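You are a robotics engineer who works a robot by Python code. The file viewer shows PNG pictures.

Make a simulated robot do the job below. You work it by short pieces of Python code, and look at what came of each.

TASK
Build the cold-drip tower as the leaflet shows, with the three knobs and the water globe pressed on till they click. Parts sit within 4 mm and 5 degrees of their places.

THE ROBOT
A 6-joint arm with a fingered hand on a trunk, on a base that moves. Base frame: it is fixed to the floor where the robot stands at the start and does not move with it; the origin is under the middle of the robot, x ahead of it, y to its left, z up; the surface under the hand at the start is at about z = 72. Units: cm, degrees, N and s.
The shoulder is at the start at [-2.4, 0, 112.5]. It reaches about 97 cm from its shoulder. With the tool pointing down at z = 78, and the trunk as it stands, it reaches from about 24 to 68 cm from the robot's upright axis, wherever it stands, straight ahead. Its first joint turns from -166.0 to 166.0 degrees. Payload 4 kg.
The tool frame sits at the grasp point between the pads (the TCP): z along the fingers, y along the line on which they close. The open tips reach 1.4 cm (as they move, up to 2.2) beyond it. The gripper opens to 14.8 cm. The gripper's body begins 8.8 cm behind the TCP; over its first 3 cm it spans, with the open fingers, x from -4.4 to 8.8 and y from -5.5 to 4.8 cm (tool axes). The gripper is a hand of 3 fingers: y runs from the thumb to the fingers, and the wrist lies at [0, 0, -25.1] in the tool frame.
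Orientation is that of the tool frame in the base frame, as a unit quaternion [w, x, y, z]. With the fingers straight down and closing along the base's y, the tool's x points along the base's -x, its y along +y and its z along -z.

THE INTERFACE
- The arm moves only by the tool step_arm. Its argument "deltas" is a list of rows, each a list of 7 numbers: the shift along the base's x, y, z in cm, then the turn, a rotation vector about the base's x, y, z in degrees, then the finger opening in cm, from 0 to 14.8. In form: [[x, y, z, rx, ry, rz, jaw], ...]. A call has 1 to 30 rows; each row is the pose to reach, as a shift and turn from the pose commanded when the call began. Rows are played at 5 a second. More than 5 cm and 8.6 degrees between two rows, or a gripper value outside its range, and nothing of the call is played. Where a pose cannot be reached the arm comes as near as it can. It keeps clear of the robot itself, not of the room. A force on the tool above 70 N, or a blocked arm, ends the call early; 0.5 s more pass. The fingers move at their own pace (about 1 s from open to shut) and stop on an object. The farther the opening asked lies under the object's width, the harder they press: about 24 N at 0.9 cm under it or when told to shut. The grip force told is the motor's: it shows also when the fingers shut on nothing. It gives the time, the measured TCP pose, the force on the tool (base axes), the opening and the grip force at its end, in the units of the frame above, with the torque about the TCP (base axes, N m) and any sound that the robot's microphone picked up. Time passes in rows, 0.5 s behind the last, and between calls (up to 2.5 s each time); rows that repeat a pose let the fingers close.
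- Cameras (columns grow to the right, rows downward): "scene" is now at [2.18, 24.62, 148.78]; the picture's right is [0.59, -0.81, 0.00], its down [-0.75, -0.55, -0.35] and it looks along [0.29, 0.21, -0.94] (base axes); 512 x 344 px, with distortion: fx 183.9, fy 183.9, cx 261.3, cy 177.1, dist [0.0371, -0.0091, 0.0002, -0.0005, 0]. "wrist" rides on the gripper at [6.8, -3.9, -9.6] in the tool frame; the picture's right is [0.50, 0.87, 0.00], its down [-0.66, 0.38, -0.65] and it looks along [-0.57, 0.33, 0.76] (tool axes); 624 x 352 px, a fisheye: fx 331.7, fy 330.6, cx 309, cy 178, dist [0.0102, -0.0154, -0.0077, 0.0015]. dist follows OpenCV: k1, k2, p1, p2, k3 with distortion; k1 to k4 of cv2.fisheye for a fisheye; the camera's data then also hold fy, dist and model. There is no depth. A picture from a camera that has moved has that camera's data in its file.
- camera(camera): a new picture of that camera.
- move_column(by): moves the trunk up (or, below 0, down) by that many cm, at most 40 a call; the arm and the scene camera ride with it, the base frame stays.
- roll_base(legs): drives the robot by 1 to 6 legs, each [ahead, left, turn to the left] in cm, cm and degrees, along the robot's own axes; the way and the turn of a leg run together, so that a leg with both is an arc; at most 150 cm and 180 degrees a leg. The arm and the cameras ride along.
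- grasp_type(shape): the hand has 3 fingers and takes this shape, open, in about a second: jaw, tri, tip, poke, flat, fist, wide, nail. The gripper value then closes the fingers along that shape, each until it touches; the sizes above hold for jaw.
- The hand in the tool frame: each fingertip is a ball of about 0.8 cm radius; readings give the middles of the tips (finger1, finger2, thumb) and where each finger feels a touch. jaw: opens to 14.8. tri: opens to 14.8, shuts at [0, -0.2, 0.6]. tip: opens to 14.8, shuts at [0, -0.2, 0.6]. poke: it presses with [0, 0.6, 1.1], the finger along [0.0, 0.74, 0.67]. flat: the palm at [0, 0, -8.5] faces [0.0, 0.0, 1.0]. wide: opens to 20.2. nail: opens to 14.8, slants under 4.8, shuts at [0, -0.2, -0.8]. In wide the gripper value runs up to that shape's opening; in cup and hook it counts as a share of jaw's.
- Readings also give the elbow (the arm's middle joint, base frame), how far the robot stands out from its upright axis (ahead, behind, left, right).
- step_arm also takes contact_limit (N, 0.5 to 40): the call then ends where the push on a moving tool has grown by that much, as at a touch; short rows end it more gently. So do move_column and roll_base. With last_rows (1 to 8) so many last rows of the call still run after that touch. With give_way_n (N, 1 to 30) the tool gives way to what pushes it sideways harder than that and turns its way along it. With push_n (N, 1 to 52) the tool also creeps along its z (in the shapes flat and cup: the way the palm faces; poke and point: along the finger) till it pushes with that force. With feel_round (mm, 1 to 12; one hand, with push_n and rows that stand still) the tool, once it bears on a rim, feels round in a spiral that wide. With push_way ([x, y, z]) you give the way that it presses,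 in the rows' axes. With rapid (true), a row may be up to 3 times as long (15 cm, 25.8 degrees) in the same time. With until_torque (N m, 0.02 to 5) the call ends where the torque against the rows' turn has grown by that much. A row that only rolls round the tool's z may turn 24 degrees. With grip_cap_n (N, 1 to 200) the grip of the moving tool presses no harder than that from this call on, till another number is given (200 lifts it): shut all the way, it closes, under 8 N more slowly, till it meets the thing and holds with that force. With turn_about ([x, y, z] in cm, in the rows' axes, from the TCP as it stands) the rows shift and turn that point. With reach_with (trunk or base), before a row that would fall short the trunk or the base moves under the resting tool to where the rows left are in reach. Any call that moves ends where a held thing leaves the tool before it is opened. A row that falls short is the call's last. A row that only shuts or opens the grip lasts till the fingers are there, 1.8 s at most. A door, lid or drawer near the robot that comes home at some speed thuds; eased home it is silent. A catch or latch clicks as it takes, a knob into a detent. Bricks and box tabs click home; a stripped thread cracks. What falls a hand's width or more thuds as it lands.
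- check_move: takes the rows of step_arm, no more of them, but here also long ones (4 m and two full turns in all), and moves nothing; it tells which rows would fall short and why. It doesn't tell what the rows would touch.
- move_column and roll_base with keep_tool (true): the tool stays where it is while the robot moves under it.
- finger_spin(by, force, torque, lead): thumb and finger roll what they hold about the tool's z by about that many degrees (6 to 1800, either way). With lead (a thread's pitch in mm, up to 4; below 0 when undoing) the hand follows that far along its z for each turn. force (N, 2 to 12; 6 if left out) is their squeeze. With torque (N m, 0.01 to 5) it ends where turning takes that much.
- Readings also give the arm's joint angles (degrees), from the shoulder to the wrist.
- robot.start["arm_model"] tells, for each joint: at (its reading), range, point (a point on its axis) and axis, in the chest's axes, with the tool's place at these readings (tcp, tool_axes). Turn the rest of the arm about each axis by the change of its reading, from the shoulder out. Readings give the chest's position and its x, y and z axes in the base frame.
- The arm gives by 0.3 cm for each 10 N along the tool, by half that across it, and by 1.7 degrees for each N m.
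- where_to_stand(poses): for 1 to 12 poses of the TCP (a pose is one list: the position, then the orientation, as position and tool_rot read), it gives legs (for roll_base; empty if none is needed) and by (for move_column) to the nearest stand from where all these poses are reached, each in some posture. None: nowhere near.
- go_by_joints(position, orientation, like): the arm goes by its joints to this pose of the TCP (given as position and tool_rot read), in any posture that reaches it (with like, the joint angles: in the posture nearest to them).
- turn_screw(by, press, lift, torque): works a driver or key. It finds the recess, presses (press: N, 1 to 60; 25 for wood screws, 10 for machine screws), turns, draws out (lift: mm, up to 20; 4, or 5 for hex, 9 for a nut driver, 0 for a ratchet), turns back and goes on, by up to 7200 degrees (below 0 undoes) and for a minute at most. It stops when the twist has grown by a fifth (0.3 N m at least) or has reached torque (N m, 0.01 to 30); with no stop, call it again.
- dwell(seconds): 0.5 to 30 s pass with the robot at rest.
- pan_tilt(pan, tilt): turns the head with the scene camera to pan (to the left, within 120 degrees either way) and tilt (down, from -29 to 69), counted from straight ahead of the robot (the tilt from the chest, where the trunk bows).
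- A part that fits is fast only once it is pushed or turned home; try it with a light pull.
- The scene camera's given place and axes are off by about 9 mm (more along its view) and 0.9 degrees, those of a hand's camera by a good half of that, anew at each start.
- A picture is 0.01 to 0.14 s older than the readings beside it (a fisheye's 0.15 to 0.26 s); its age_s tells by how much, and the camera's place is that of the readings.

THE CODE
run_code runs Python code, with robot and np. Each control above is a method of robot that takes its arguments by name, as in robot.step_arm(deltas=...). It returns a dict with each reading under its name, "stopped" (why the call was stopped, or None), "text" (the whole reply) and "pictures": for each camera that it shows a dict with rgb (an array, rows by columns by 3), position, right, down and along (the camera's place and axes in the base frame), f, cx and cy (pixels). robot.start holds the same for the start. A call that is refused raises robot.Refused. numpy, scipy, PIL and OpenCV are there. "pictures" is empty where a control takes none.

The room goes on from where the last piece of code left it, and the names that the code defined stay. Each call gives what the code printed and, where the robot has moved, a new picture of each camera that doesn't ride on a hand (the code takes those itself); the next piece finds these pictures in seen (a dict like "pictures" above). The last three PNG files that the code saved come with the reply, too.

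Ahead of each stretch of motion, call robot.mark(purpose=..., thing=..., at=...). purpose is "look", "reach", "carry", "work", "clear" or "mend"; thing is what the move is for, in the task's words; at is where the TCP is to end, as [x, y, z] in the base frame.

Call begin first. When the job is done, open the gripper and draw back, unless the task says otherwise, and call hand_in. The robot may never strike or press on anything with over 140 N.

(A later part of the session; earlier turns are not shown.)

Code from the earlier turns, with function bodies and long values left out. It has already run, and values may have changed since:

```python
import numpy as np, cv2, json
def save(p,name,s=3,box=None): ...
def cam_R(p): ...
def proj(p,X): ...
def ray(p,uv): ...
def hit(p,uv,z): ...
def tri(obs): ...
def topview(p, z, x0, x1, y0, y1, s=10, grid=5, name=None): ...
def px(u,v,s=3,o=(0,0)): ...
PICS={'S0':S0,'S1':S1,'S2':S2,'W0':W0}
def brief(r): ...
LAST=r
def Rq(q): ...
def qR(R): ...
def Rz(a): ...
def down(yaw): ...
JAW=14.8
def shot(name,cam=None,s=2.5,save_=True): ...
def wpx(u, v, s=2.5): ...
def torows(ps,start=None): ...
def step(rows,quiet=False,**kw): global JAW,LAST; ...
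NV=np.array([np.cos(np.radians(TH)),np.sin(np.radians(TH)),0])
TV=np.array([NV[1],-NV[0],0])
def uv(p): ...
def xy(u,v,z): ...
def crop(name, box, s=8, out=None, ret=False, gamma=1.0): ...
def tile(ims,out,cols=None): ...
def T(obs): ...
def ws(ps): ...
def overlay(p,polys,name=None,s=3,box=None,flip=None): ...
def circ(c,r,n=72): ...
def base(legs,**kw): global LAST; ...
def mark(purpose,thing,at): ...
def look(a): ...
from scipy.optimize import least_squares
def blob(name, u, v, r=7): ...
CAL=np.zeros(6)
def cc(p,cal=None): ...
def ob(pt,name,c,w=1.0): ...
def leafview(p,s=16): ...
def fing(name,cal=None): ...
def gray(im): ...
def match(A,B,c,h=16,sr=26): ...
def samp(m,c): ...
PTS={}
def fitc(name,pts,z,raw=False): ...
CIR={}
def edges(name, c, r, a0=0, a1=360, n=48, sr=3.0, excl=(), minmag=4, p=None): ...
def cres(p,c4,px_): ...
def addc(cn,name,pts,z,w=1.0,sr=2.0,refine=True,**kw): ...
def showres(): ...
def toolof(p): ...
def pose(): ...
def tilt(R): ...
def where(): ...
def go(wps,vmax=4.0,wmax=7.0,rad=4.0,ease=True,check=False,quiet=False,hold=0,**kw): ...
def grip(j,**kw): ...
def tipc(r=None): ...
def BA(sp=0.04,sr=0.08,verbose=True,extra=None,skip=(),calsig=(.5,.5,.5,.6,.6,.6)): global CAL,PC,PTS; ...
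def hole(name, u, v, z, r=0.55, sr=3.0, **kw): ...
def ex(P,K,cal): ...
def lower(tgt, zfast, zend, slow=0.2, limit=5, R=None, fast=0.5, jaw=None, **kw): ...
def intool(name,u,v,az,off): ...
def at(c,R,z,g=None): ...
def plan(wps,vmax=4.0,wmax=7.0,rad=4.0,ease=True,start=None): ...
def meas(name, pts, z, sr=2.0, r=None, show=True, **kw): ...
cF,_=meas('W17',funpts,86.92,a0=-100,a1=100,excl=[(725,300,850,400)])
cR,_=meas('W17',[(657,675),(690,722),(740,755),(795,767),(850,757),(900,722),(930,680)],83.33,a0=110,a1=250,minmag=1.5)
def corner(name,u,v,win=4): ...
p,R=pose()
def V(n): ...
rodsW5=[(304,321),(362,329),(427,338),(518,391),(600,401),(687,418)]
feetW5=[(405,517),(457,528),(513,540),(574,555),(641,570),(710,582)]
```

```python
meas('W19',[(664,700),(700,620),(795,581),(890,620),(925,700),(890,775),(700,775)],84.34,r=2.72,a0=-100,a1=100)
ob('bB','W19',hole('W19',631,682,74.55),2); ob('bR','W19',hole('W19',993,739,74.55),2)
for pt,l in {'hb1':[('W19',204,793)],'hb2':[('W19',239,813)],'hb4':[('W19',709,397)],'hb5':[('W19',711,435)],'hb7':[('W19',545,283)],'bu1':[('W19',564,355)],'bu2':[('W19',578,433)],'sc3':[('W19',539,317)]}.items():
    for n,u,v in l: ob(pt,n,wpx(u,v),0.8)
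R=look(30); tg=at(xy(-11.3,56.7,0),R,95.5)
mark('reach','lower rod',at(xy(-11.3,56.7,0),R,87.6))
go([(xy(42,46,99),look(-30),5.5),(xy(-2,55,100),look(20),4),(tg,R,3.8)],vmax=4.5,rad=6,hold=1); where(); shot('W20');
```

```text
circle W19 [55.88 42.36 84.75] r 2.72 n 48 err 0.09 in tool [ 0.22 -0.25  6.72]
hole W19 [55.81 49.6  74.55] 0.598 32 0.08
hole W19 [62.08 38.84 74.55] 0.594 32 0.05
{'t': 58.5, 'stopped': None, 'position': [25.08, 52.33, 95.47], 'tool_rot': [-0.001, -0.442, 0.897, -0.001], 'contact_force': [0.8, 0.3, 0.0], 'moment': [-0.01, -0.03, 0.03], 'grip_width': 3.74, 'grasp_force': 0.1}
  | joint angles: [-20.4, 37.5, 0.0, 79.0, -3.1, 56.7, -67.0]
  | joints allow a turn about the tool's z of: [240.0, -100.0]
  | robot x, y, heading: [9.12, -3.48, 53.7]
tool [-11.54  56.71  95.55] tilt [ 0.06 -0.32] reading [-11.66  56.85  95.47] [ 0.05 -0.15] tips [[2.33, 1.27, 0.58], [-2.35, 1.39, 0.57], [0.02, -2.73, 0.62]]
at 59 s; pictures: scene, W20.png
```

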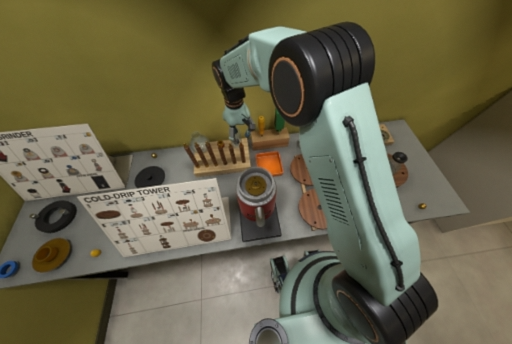

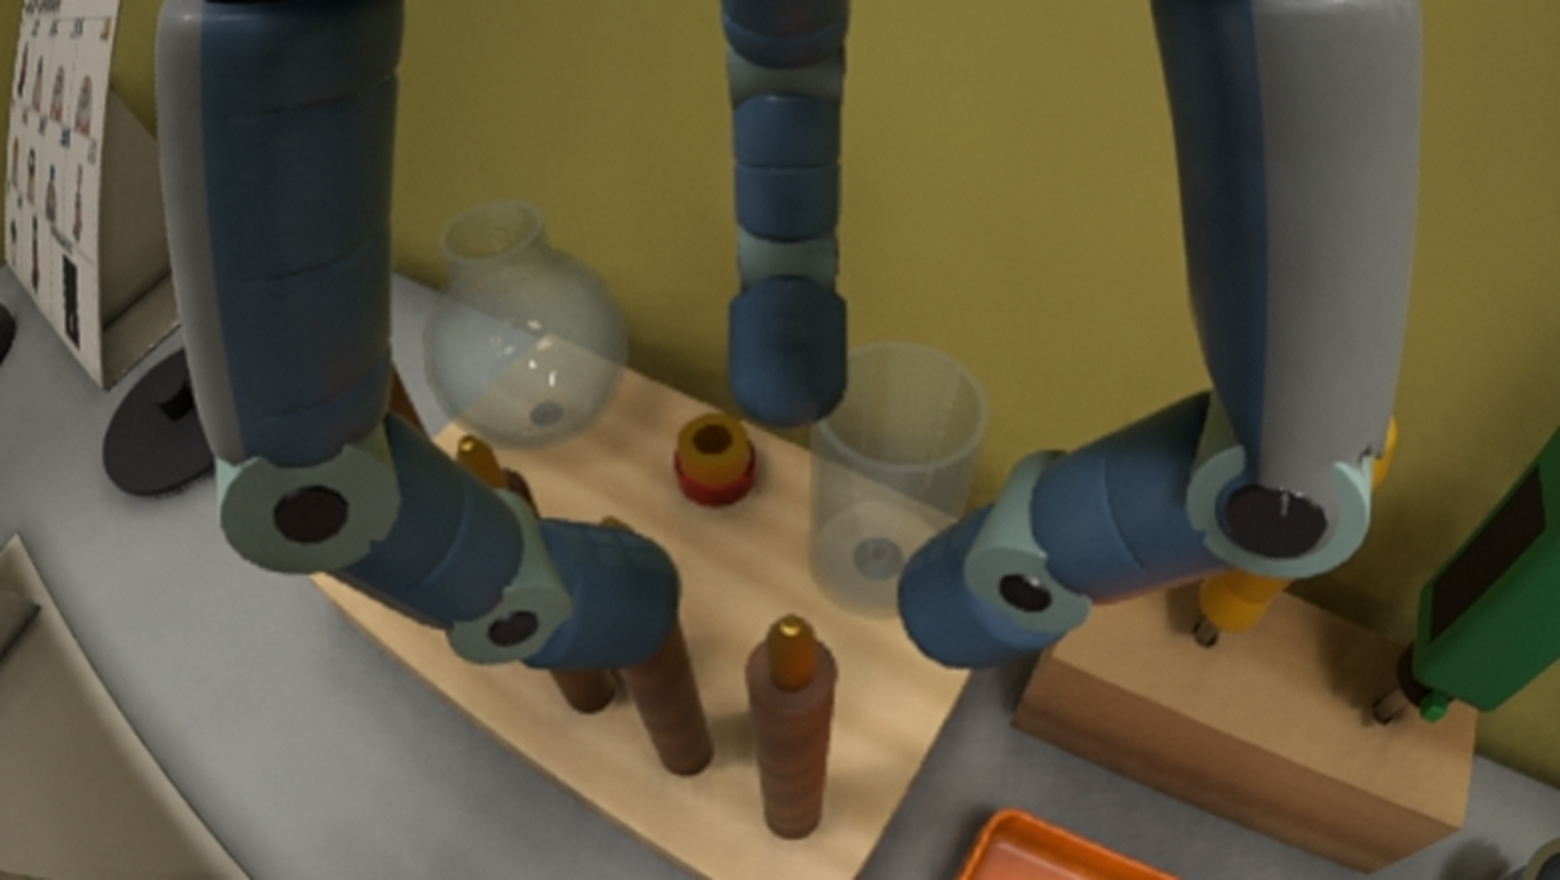

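```python
for pt,l in {'tb1':[('W20',1052,656)],'tb2':[('W20',1463,826)],'tb5':[('W20',1012,722)],'tb6':[('W20',1378,872)]}.items():
    for n,u,v in l: ob(pt,n,wpx(u,v),0.6)
ob('r1tip','W20',wpx(792,624),0.6); ob('r1tip','W5',wpx(687,421),0.6)
ob('cylh','W20',wpx(878,558),0.8); ob('cylh','W5',wpx(718,441),0.8); ob('cylh','W6',wpx(377,332),0.8)
ob('glh','W20',wpx(546,413),0.8); ob('glh','W5',wpx(489,415),0.8)
ob('valve','W20',wpx(712,438),0.8); ob('valve','W5',wpx(606,402),0.6)
ob('cylt','W20',wpx(901,408),0.6); ob('cylt','W5',wpx(708,342),0.6)
ob('glt','W20',wpx(492,231),0.6); ob('glt','W5',wpx(449,302),0.6)
BA(extra=ex,sp=0.08,sr=0.12,verbose=False)
print(np.round(PC['W20'],2),np.round(PC['W19'],2))
for k in ('r1tip','cylh','glh','valve','cylt','glt','bB','bF','bR'): print(k,uv(PTS[k]))
for z in (88,88.5,89): meas('W20',[(746,678),(760,650),(822,650),(836,678),(820,705),(791,715),(762,705)],z,a0=40,a1=320,minmag=1.5)
meas('W20',[(763,810),(772,830),(792,838),(812,830),(821,810)],76.0,a0=100,a1=260)
crop('W20',(700,590,880,860),10,'a.png');
```

```text
CAL [-0.126  0.283  0.569  0.228 -0.6   -0.03 ] +- [0.066 0.272 0.308 0.094 0.124 0.099] cost 79.2
[-0.03 -0.03 -0.01 -0.04  0.02 -0.03] [ 0.01  0.03 -0.    0.03  0.03 -0.13]
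r1tip [-11.67  57.14  90.29]
cylh [-13.79  67.75  76.32]
glh [-31.74  67.58  75.61]
valve [-22.53  69.    77.51]
cylt [-13.55  67.19  86.07]
glt [-31.61  67.6   86.7 ]
bB [55.81 49.63 74.64]
bF [49.56 38.84 74.63]
bR [62.04 38.83 74.64]
circle W20 [-11.75  57.11  88.  ] r 1.023 n 46 err 0.33 in tool [-0.45  0.22  7.55]
circle W20 [-11.64  56.92  88.5 ] r 0.993 n 46 err 0.33 in tool [-0.25  0.11  7.05]
circle W20 [-11.52  56.73  89.  ] r 0.963 n 46 err 0.33 in tool [-0.06 -0.01  6.55]
circle W20 [-11.67  56.98  76.  ] r 0.984 n 48 err 0.06 in tool [-0.38  0.16 19.55]
at 59 s; pictures: a.png
```

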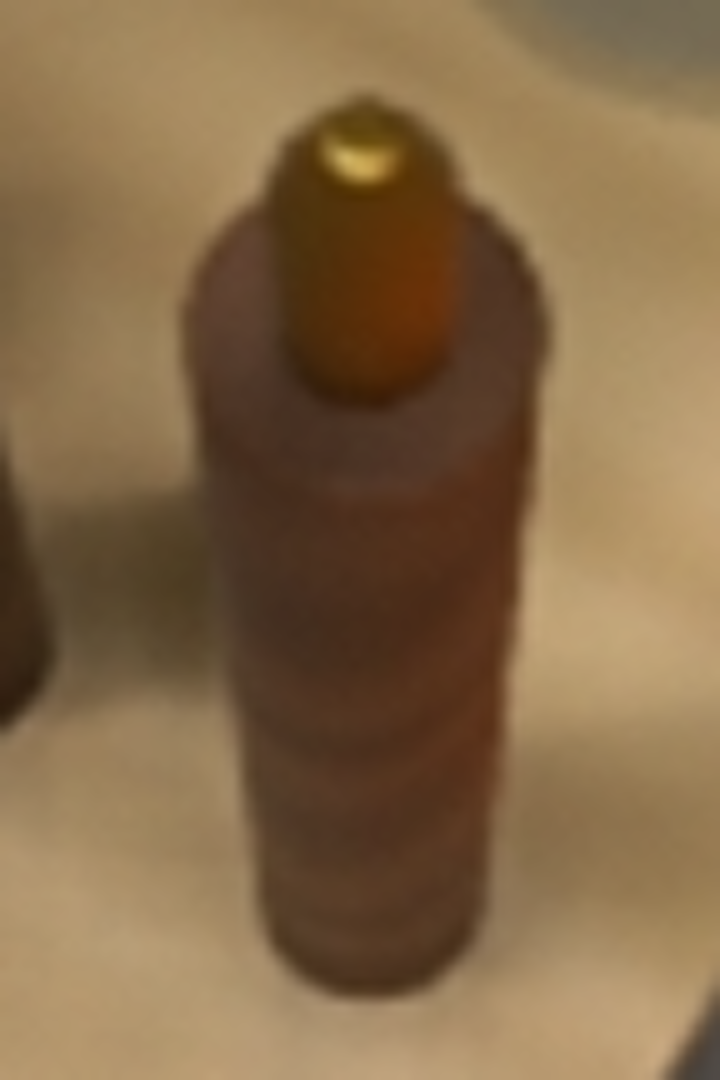

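```python
R=look(30); tg=at(xy(-11.68,57.0,0),R,86.9,(0.02,-0.2))
mark('reach','lower rod',tg)
go([(tg+[0,0,5.5],R,3.7),(tg,R,3.4)],vmax=2.5,hold=1,quiet=True); where(); shot('W21')
grip(0,grip_cap_n=20); where(); print(tipc()); shot('W22');
```

```text
tool [-11.85  57.    86.87] tilt [0.21 0.16] reading [-11.98  56.93  86.79] [0.2  0.15] tips [[2.14, 1.17, 0.66], [-2.12, 1.25, 0.53], [0.01, -2.4, 0.61]]
{'t': 61.7, 'stopped': None, 'position': [24.89, 52.59, 86.74], 'tool_rot': [0.002, -0.447, 0.895, -0.001], 'contact_force': [0.3, -1.1, 0.1], 'moment': [-0.03, -0.01, 0.02], 'grip_width': 1.61, 'grasp_force': 14.2}
  | mean force: [-0.07, 0.02, 0.05]
  | touch: [[0.92, 0.51, 0.55], [-0.79, 0.51, 0.47], [0.1, -1.01, 0.61]]
  | joint angles: [-20.3, 45.3, 0.0, 80.0, -3.9, 47.5, -66.7]
  | joints allow a turn about the tool's z of: [240.0, -100.0]
  | robot x, y, heading: [9.12, -3.48, 53.7]
tool [-11.84  57.    86.82] tilt [0.21 0.16] reading [-11.97  56.94  86.74] [0.2  0.15] tips [[1.36, 0.73, 0.63], [-1.33, 0.68, 0.47], [-0.03, -1.49, 0.56]]
(array([0.02775096, 0.01899827, 0.55333333]), np.float64(0.710102962724664))
at 62 s; pictures: scene, W21.png, W22.png
```

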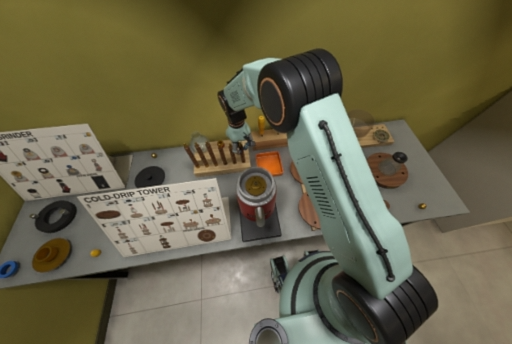

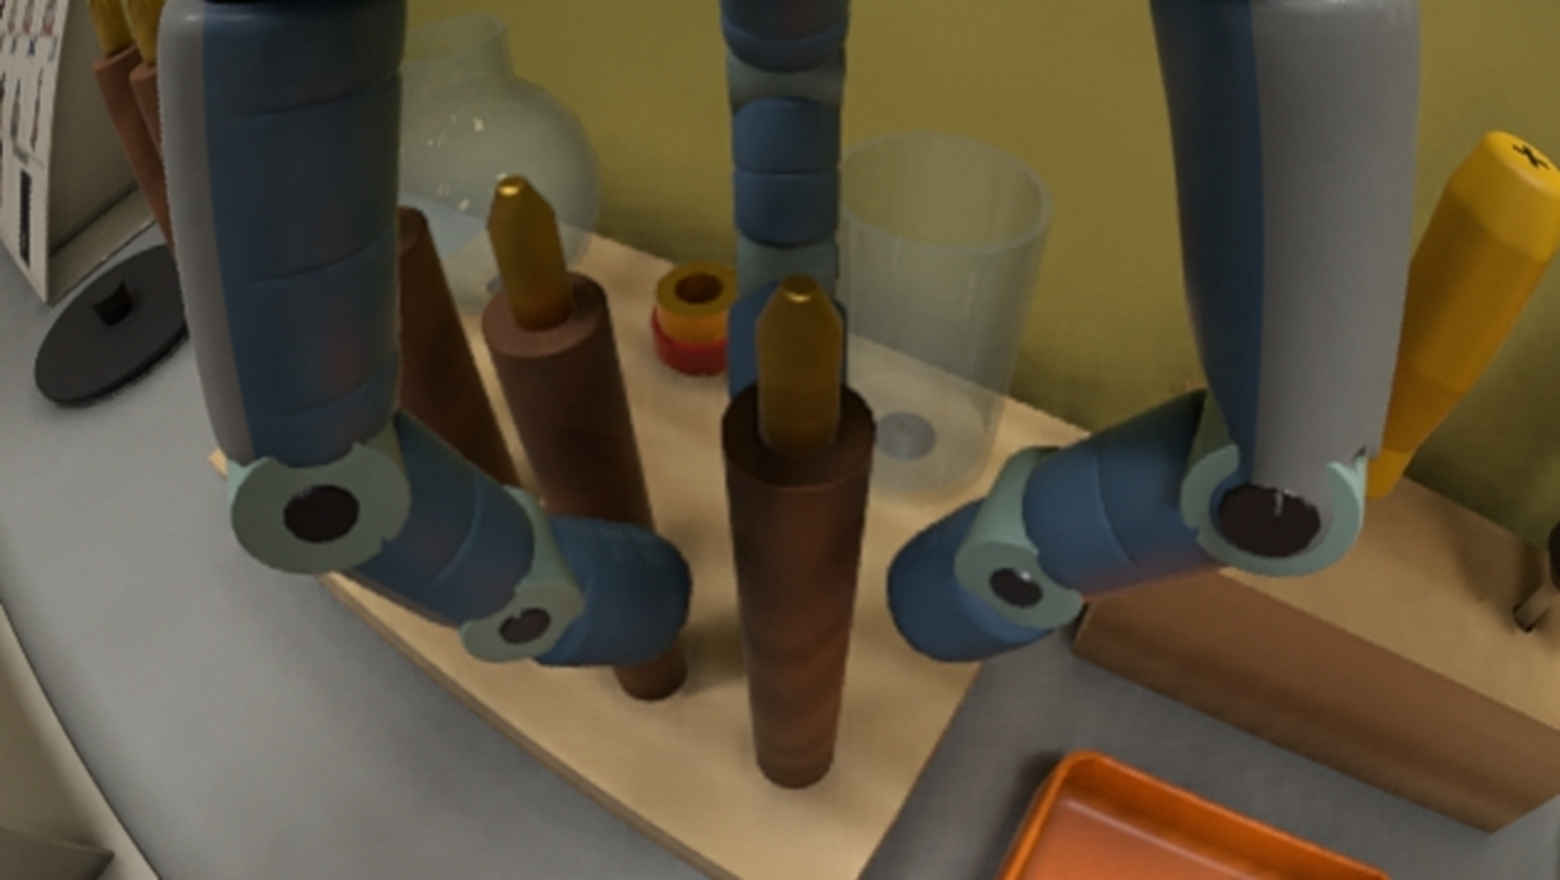

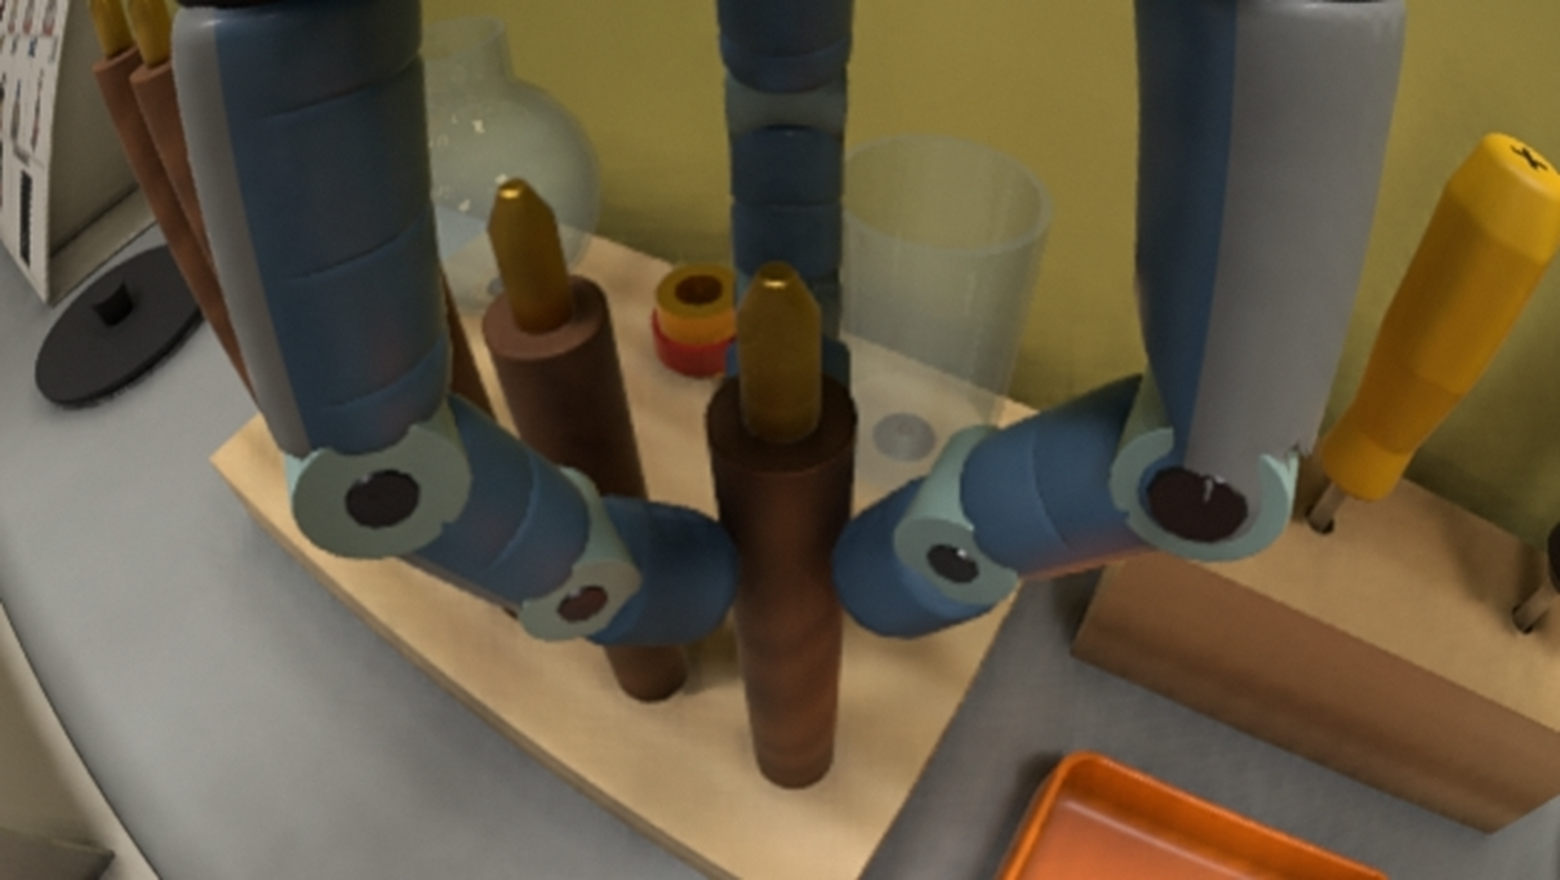

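```python
addc('r1s','W20',[(746,678),(760,650),(822,650),(836,678),(820,705),(791,715),(762,705)],88.3,a0=50,a1=100,minmag=1.5,refine=False)
c,r=meas('W21',[(723,435),(740,398),(860,398),(875,435),(850,475),(798,488),(745,473)],88.3,a0=45,a1=315,minmag=1.2)
c,r=meas('W21',[(756,755),(768,778),(794,787),(820,778),(833,755)],76.0,a0=100,a1=260)
for z in (88.0,88.3,88.6):
  meas('W21',[(723,435),(740,398),(860,398),(875,435),(850,475),(798,488),(745,473)],z,a0=45,a1=315,minmag=1.2)
del CIR['r1s']
for z in (75.6,76,76.4):
    meas('W20',[(763,810),(772,830),(792,838),(812,830),(821,810)],z,a0=100,a1=260);meas('W21',[(756,755),(768,778),(794,787),(820,778),(833,755)],z,a0=100,a1=260)
for n,q in [('W20',(792,623)),('W21',(799,286))]: print([uv(hit(cc(n),wpx(*q),z)) for z in (90.3,90.6,90.9)])
P,R=pose()
HB=PTS['bB'].copy(); Rn=look(-60); tg=at(HB,Rn,89.3,(0,0))
mark('carry','lower rod',at(HB,Rn,85.5,(0,0)))
go([(P+[0,0,4.5],R)],vmax=2,ease='flow',quiet=True); print(LAST['contact_force'],LAST['grip_width']); shot('W23');
```

```text
circle W21 [-11.65  56.95  88.3 ] r 1.0 n 48 err 0.42 in tool [ 0.05 -0.21 -1.42]
circle W21 [-11.58  56.86  76.  ] r 0.972 n 48 err 0.05 in tool [ 0.18 -0.23 10.88]
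circle W21 [-11.78  57.18  88.  ] r 1.038 n 48 err 0.42 in tool [-0.18 -0.08 -1.12]
circle W21 [-11.65  56.95  88.3 ] r 1.0 n 48 err 0.42 in tool [ 0.05 -0.21 -1.42]
circle W21 [-11.52  56.72  88.6 ] r 0.963 n 48 err 0.42 in tool [ 0.28 -0.34 -1.72]
circle W20 [-11.73  57.07  75.6 ] r 0.998 n 48 err 0.06 in tool [-0.47  0.21 19.95]
circle W21 [-11.65  56.98  75.6 ] r 0.991 n 48 err 0.05 in tool [ 0.06 -0.16 11.28]
circle W20 [-11.67  56.98  76.  ] r 0.984 n 48 err 0.06 in tool [-0.38  0.16 19.55]
circle W21 [-11.58  56.86  76.  ] r 0.972 n 48 err 0.05 in tool [ 0.18 -0.23 10.88]
circle W20 [-11.62  56.89  76.4 ] r 0.97 n 48 err 0.06 in tool [-0.29  0.11 19.15]
circle W21 [-11.51  56.74  76.4 ] r 0.953 n 48 err 0.05 in tool [ 0.3  -0.3  10.48]
[array([-11.74,  57.18,  90.3 ]), array([-11.66,  57.04,  90.6 ]), array([-11.58,  56.91,  90.9 ])]
[array([-11.84,  57.28,  90.3 ]), array([-11.66,  56.96,  90.6 ]), array([-11.47,  56.63,  90.9 ])]
[0.7, 0.3, -0.7] 1.64
at 63 s; pictures: scene, W23.png
```

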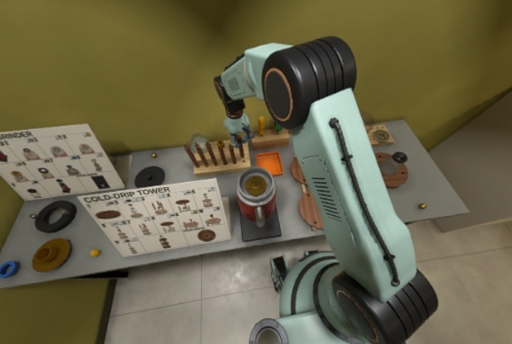

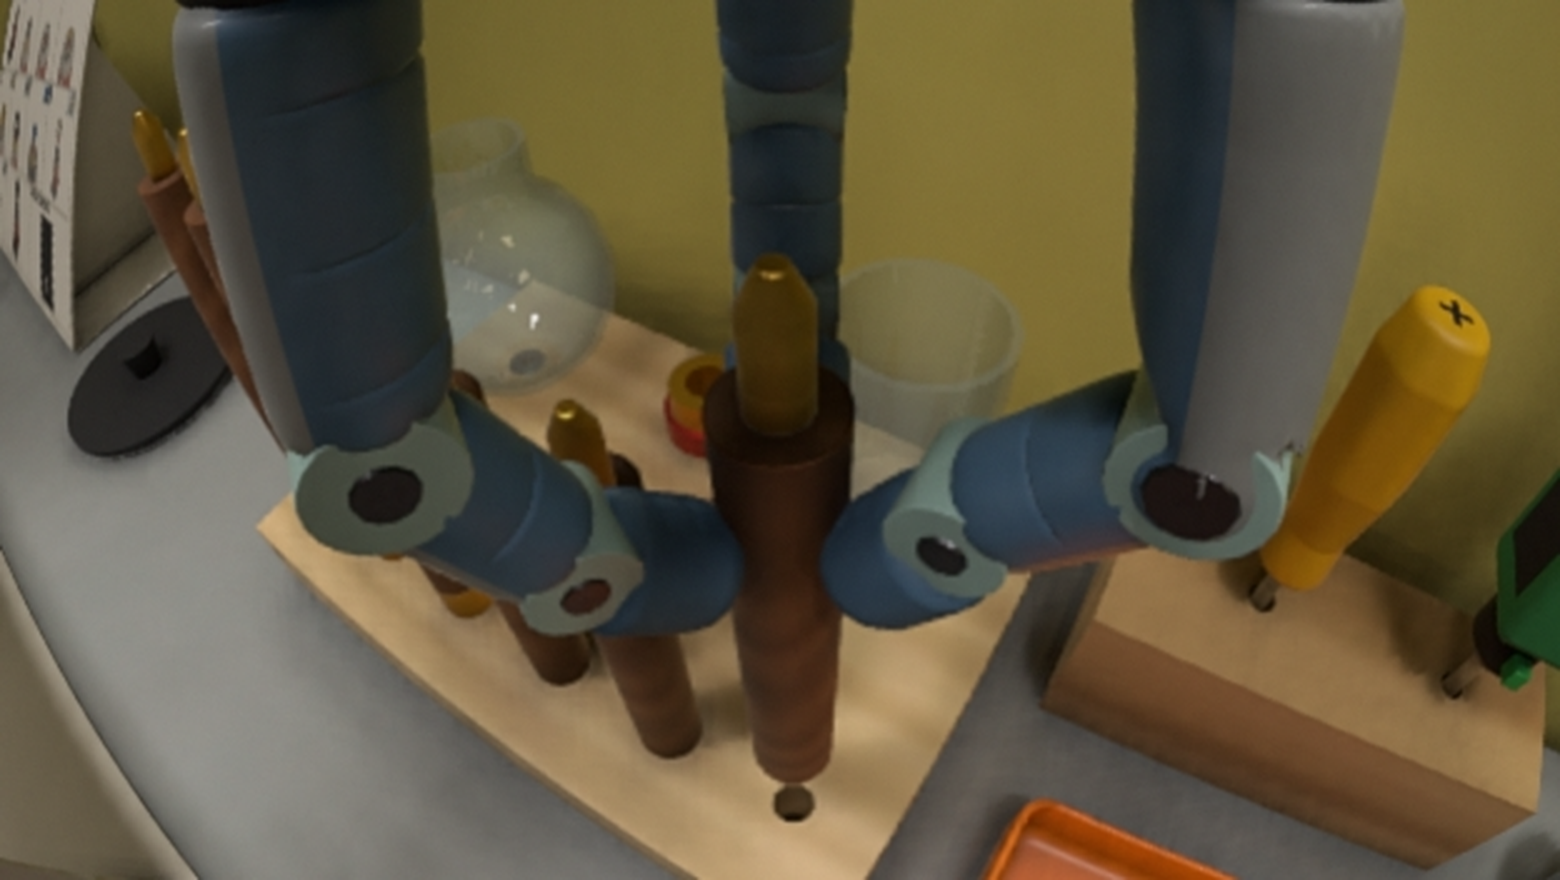

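```python
P,R=pose(); Rn=look(-30); tg=at(HB,Rn,90.5,(0.15,-0.2))
go([(xy(-4,56,94),look(25)),(xy(40,51,94),look(-20)),(tg,Rn)],vmax=4.5,rad=5,hold=1); where(); print(tipc()); shot('W24');
```

```text
{'t': 67.4, 'stopped': None, 'position': [74.6, 5.77, 90.58], 'tool_rot': [-0.001, 0.063, 0.998, 0.0], 'contact_force': [-0.4, -0.8, -0.4], 'moment': [0.0, 0.02, 0.02], 'grip_width': 1.61, 'grasp_force': 14.3}
  | touch: [[1.01, 0.44, 0.55], [-0.8, 0.47, 0.5], [0.1, -1.04, 0.62]]
  | joint angles: [44.8, 55.9, 0.0, 54.4, 6.0, 64.3, -76.4]
  | joints allow a turn about the tool's z of: [250.0, -90.0]
  | robot x, y, heading: [9.12, -3.48, 53.7]
tool [55.93 49.83 90.56] tilt [-0.03 -0.01] reading [55.93 49.7  90.58] [-0.1  -0.06] tips [[1.4, 0.86, 0.57], [-1.2, 0.71, 0.52], [-0.03, -1.49, 0.56]]
(array([0.14448605, 0.01390849, 0.55      ]), np.float64(0.7139967391155373))
at 67 s; pictures: scene, W24.png
```

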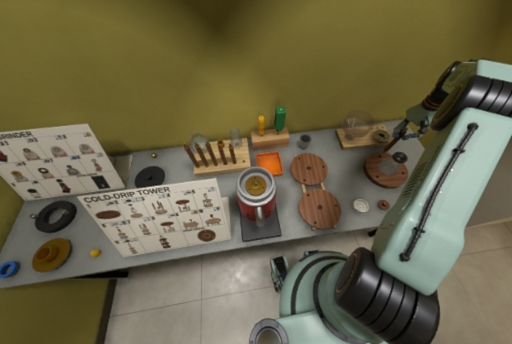

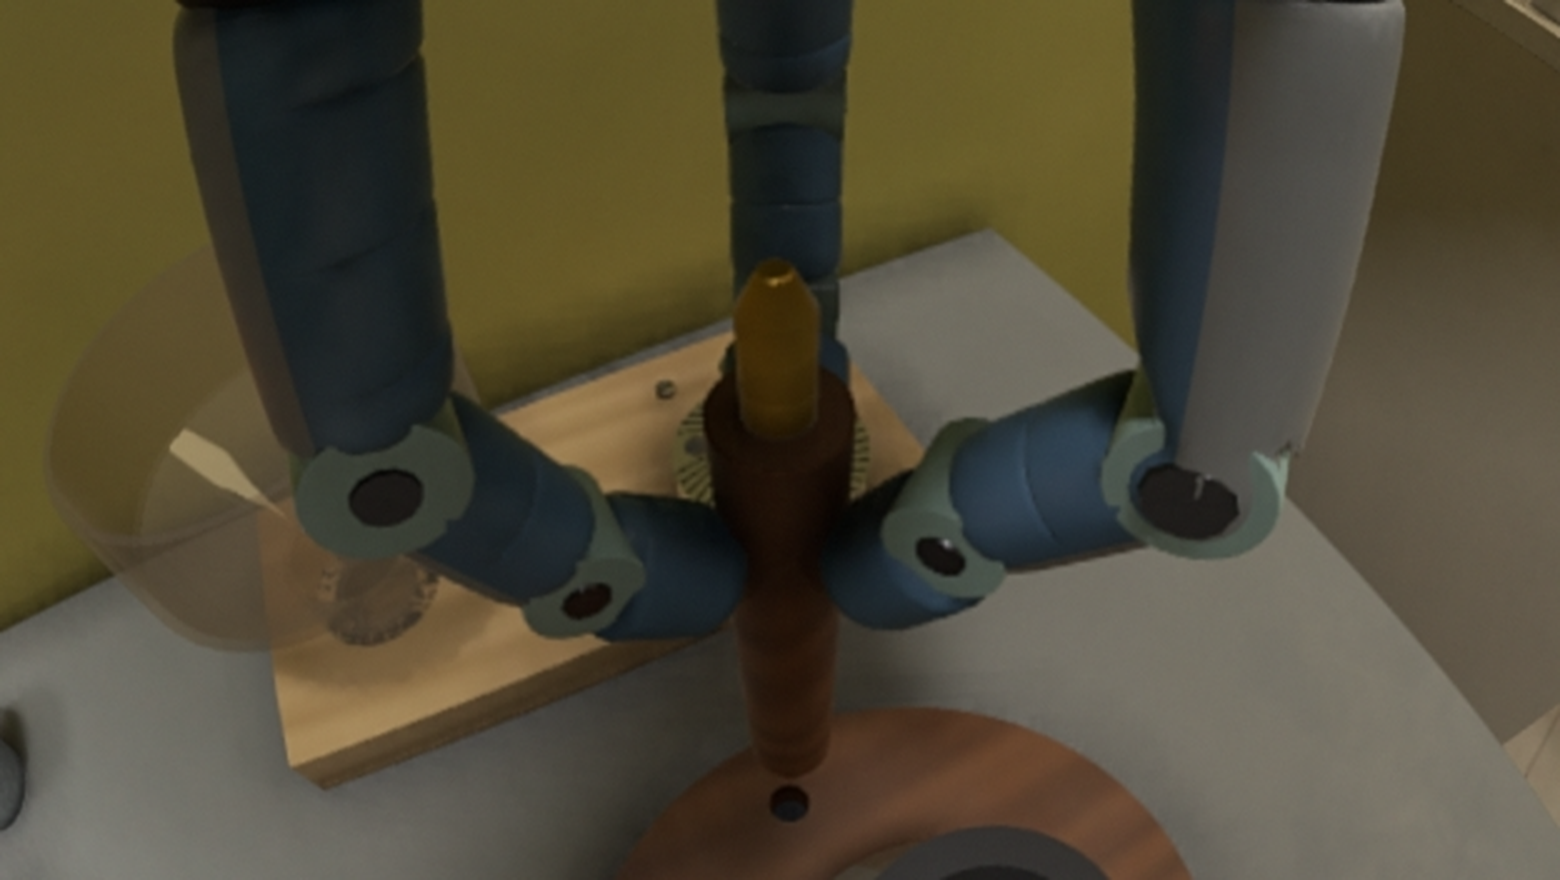

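```python
def fixc(name,c,r,sr=2.5,show='',**kw):
    # centre (x,y) of a circle of known radius and height
    p=cc(name); c=np.array(c,float)
    for it in range(4):
        e=edges(name,c,r,sr=sr if it<2 else 1.5,**kw)
        s=least_squares(lambda x:cres(p,np.array([x[0],x[1],c[2],r]),e),c[:2],loss='soft_l1',f_scale=0.3); c[:2]=s.x
    P,R=toolof(name)
    if show: print(show,name,uv(c),'n',len(e),'err',np.round(np.abs(s.fun).mean(),2),'in tool',np.round(R.inv().apply(c-P),2))
    return c
def rodmeas(name,ztop,L,foot_px,top_px):
    P,R=toolof(name); p=cc(name)
    zs=(P+R.apply([0,0,ztop]))[2]; zf=zs-L
    f=hit(p,wpx(*foot_px),zf); f=fixc(name,f,1.0,a0=100,a1=260,minmag=1.2,show='foot')
    s=hit(p,wpx(*top_px),zs); s=fixc(name,s,1.0,a0=45,a1=315,minmag=1.0,show='shoulder')
    d=(f-s)/L; print('lean of foot (u,v) deg',np.round(np.degrees([d@TV,d@NV]),2)); return f,s
for n in ('W21','W22','W23'): rodmeas(n,-1.45,12.7,(793,752),(785,420) if n!='W21' else (799,432))
f,s=rodmeas('W24',-1.45,12.7,(790,742),(780,415))
h=hit(cc('W24'),hole('W24',790,803,74.63),74.63)
overlay(cc('W24'),[(circ(f,1),(0,255,0)),(circ(s,1),(0,255,0)),(circ(h,.6),(0,255,0))],'a.png',7,(660,240,920,850));
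```

```text
foot W21 [-11.65  56.98  75.62] n 48 err 0.07 in tool [ 0.05 -0.16 11.25]
shoulder W21 [-11.64  56.93  88.32] n 48 err 0.47 in tool [ 0.07 -0.22 -1.45]
lean of foot (u,v) deg [-0.07  0.24]
foot W22 [-11.64  56.97  75.57] n 48 err 0.07 in tool [ 0.06 -0.16 11.25]
shoulder W22 [-11.93  57.01  88.27] n 47 err 0.58 in tool [-0.01  0.08 -1.45]
lean of foot (u,v) deg [ 1.3  -0.18]
foot W23 [-11.95  57.36  80.03] n 48 err 0.17 in tool [-0.06 -0.04 11.25]
shoulder W23 [-12.19  57.31  92.73] n 38 err 0.61 in tool [-0.06  0.16 -1.45]
lean of foot (u,v) deg [1.05 0.22]
foot W24 [56.04 50.   79.31] n 48 err 0.43 in tool [-0.19  0.09 11.25]
shoulder W24 [55.87 49.92 92.01] n 47 err 0.62 in tool [ 0.    0.1  -1.45]
lean of foot (u,v) deg [0.77 0.36]
hole W24 [55.77 49.66 74.63] 0.601 32 0.07
at 67 s; pictures: a.png
```

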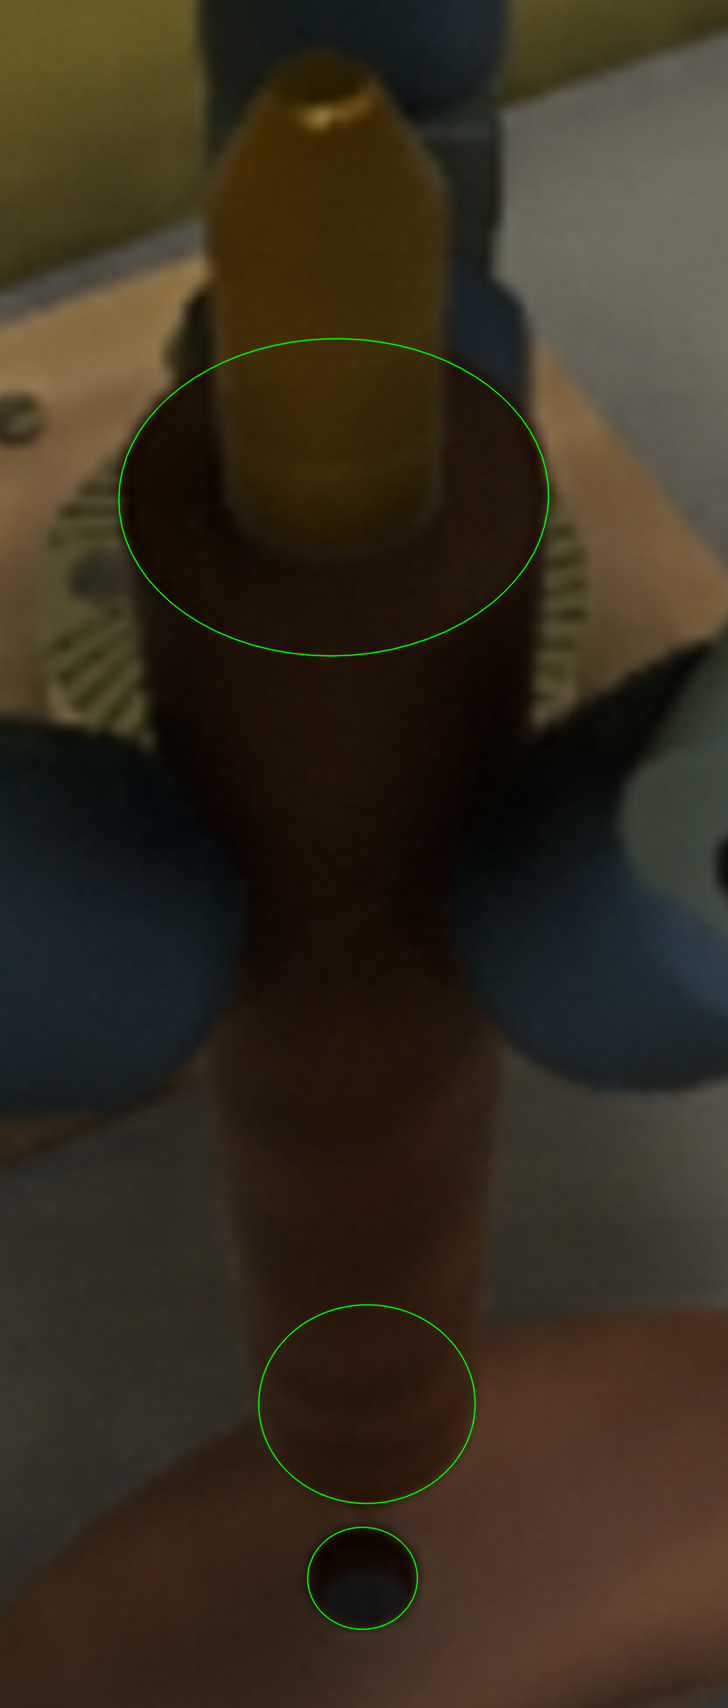

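```python
def insert(f,s,h,ahead=1.8,lead=2.4,over=0.45,limit=4,slow=0.25,R=None):
    p,R0=pose(); d=(f-s)/np.linalg.norm(f-s); tip=f+d*ahead*0.5
    dz=f[2]-h[2]; print('expect z',round(p[2]-dz,2))
    return lower(p+np.r_[(h-tip)[:2],0],p[2]-dz+lead,p[2]-dz-over,slow=slow,limit=limit,R=R)
insert(f,s,h); where(); print(tipc()); shot('W25');
```

```text
expect z 85.88
{'t': 70.3, 'stopped': "stopped in row 12: the force on the tool changed by as much as was asked; the commanded pose now lies on the row's line, as far along as the tool got", 'position': [74.0, 5.48, 87.22], 'tool_rot': [-0.001, 0.063, 0.998, 0.0], 'contact_force': [-0.5, -0.5, 0.2], 'moment': [0.0, 0.04, 0.0], 'grip_width': 1.64, 'grasp_force': 18.4}
  | touch: [[1.03, 0.52, 0.53], [-0.82, 0.5, 0.52], [0.1, -0.95, 0.47]]
  | joint angles: [44.6, 57.5, 0.0, 56.8, 6.2, 60.3, -76.7]
  | joints allow a turn about the tool's z of: [250.0, -90.0]
  | robot x, y, heading: [9.12, -3.48, 53.7]
  | stopped in row 12: the force on the tool changed by as much as was asked; the commanded pose now lies on the row's line, as far along as the tool got
tool [55.62 49.31 87.33] tilt [-0.06  0.1 ] reading [55.63 49.11 87.22] [-0.1  -0.06] tips [[1.41, 0.86, 0.53], [-1.2, 0.71, 0.52], [0.02, -1.38, 0.51]]
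(array([0.14471958, 0.09387937, 0.52      ]), np.float64(0.6791468385505777))
at 70 s; pictures: scene, W25.png
```

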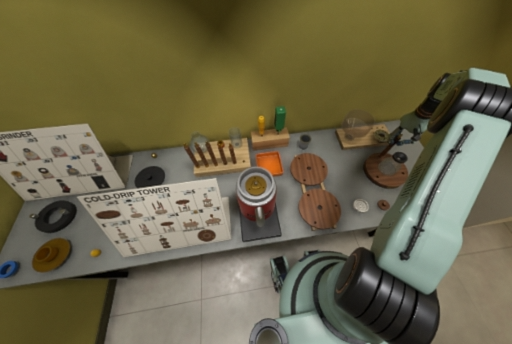

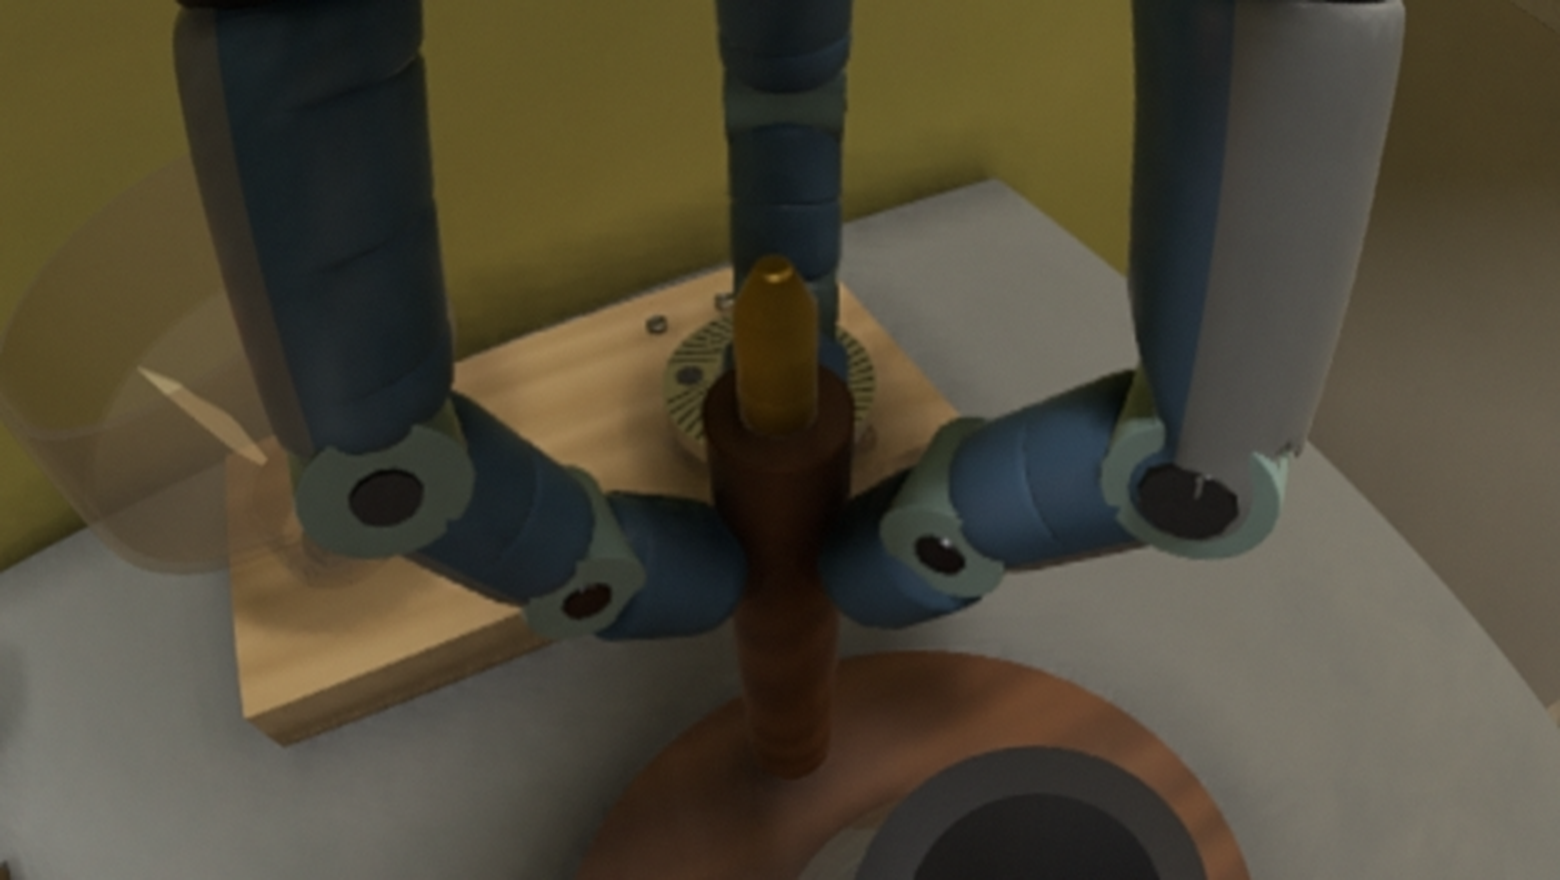

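```python
def pnp(name,pts={},circs={},sp=0.15,sr=0.2,show=True):
    # refine one view from known landmarks; returns the corrected camera
    def res(x):
        p=cc(name,CAL+x); o=[x/np.array([sp]*3+[sr]*3)]
        for k,(X,c,w) in pts.items(): o.append((proj(p,X)[0]-c)*1.5*w)
        for k,(K,e,w) in circs.items(): o.append(cres(p,K,e)*1.5*w*min(1,np.sqrt(14/len(e))))
        return np.concatenate(o)
    s=least_squares(res,np.zeros(6),loss='soft_l1',f_scale=1.5); PC[name]=s.x
    if show: print('pnp',name,np.round(s.x,2),'rms',np.round(np.sqrt((s.fun[6:]**2).mean())/1.5,2),'tool',uv(toolof(cc(name,s.x))[0]))
    return cc(name,CAL+s.x)
def ce(name,k,**kw): K=CIR[k]['x'] if isinstance(k,str) else k; return (K,edges(name,K[:3],K[3],**kw),1.0)
def lm(name,d): return {k:(PTS[k],wpx(*q),0.8) for k,q in d.items()}
pa=pnp('W24',{**lm('W24',{'hb1':(289,767),'hb2':(325,790)}),'bB':(PTS['bB'],hole('W24',790,803,74.63),2)},{'b':ce('W24','base',n=180,excl=[(735,600,845,790)])})
pb=pnp('W25',lm('W25',{'hb1':(244,716),'hb2':(283,747)}),{'b':ce('W25','base',n=180,excl=[(735,600,845,790)])})
f,s=rodmeas('W25',-1.45,12.7,(790,742),(780,415))
def corr(name,X): # point seen in the uncorrected view -> world by the corrected view
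    a=cc(name); b=cc(name,CAL+PC[name]); return b['position']+cam_R(b).T@(cam_R(a)@(X-a['position']))
print('foot',uv(corr('W25',f)),'top',uv(corr('W25',s)),'hole',uv(PTS['bB']))
overlay(pb,[(circ(corr('W25',f),1),(0,255,0)),(circ(PTS['bB'],.6),(255,255,0))],'a.png',12,(700,680,880,850));
crop('W25',(700,680,880,850),12,'b.png',gamma=0.6);
```

```text
hole W24 [55.77 49.66 74.63] 0.601 32 0.07
pnp W24 [-0.05  0.04 -0.07  0.01 -0.02  0.03] rms 0.12 tool [55.96 49.79 90.64]
pnp W25 [-0.05  0.06  0.03  0.05  0.02  0.16] rms 0.11 tool [55.7  49.34 87.35]
foot W25 [55.66 49.46 76.08] n 48 err 0.26 in tool [-0.11  0.08 11.25]
shoulder W25 [55.56 49.42 88.78] n 45 err 0.65 in tool [-0.01  0.13 -1.45]
lean of foot (u,v) deg [0.46 0.15]
foot [55.77 49.48 76.1 ] top [55.64 49.45 88.8 ] hole [55.81 49.63 74.64]
at 70 s; pictures: a.png, b.png
```

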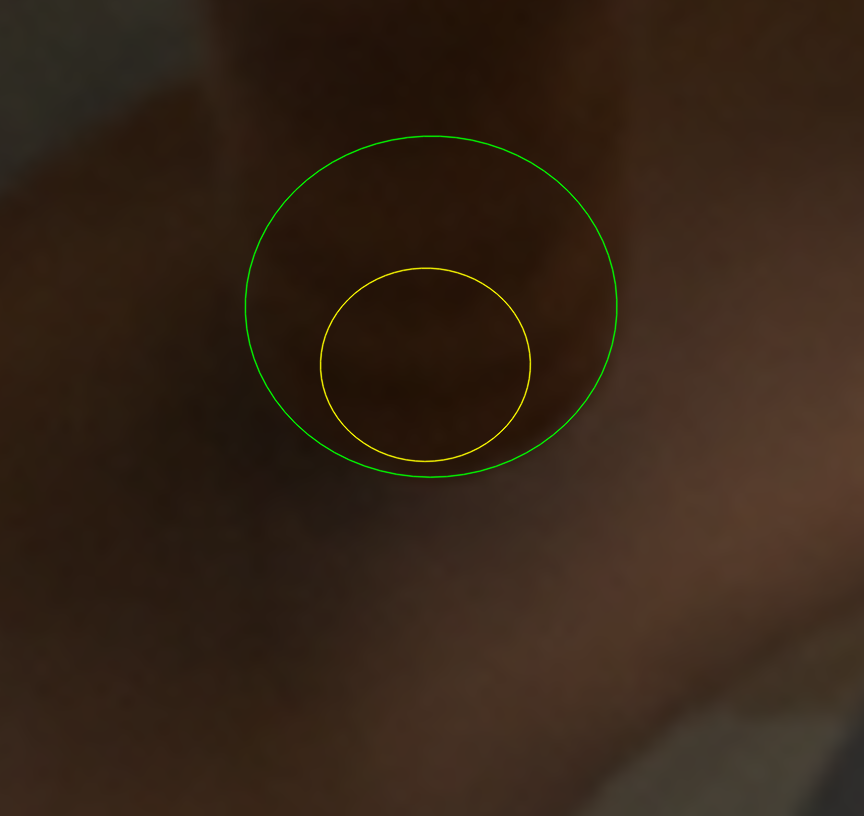

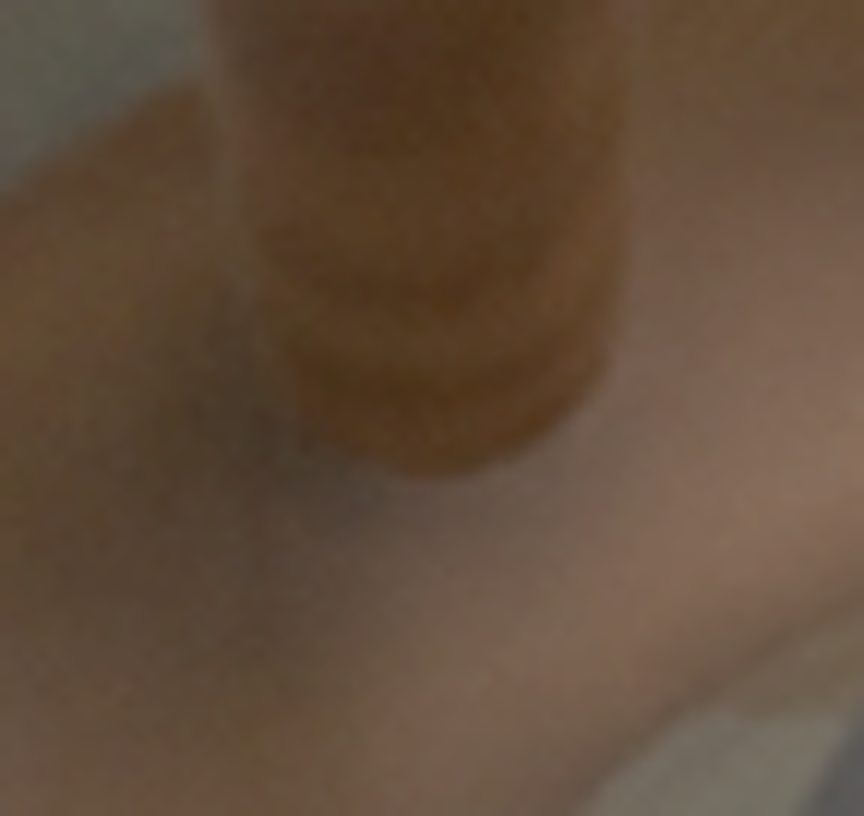

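```python
mark('work','lower rod',at(HB,Rn,85.9,(0,0)))
d=xy(0.05,0.16,0)
rows=[[d[0]*.6,d[1]*.6,0.1,0,0,0,0],[d[0],d[1],0.1,0,0,0,0]]+[[d[0],d[1],-z,0,0,0,0] for z in np.arange(0.1,2.0,0.2)]
step(rows,contact_limit=4); where(); print(tipc()); shot('W26');
```

```text
{'t': 73.2, 'stopped': None, 'position': [74.24, 5.62, 85.48], 'tool_rot': [0.0, 0.063, 0.998, 0.001], 'contact_force': [0.9, -0.3, 2.9], 'moment': [0.01, -0.03, 0.02], 'grip_width': 1.61, 'grasp_force': 20.3}
  | touch: [[0.94, 0.49, 0.54], [-0.79, 0.53, 0.44], [0.09, -0.9, 0.53]]
  | joint angles: [44.4, 59.4, 0.0, 56.1, 6.2, 59.1, -76.6]
  | joints allow a turn about the tool's z of: [250.0, -90.0]
  | robot x, y, heading: [9.12, -3.48, 53.7]
tool [55.77 49.61 85.43] tilt [0.01 0.03] reading [55.74 49.36 85.48] [-0.06  0.1 ] tips [[1.41, 0.86, 0.53], [-1.28, 0.7, 0.46], [0.02, -1.38, 0.51]]
(array([0.104319  , 0.11894937, 0.5       ]), np.float64(0.7013190584461821))
at 73 s; pictures: scene, W26.png
```

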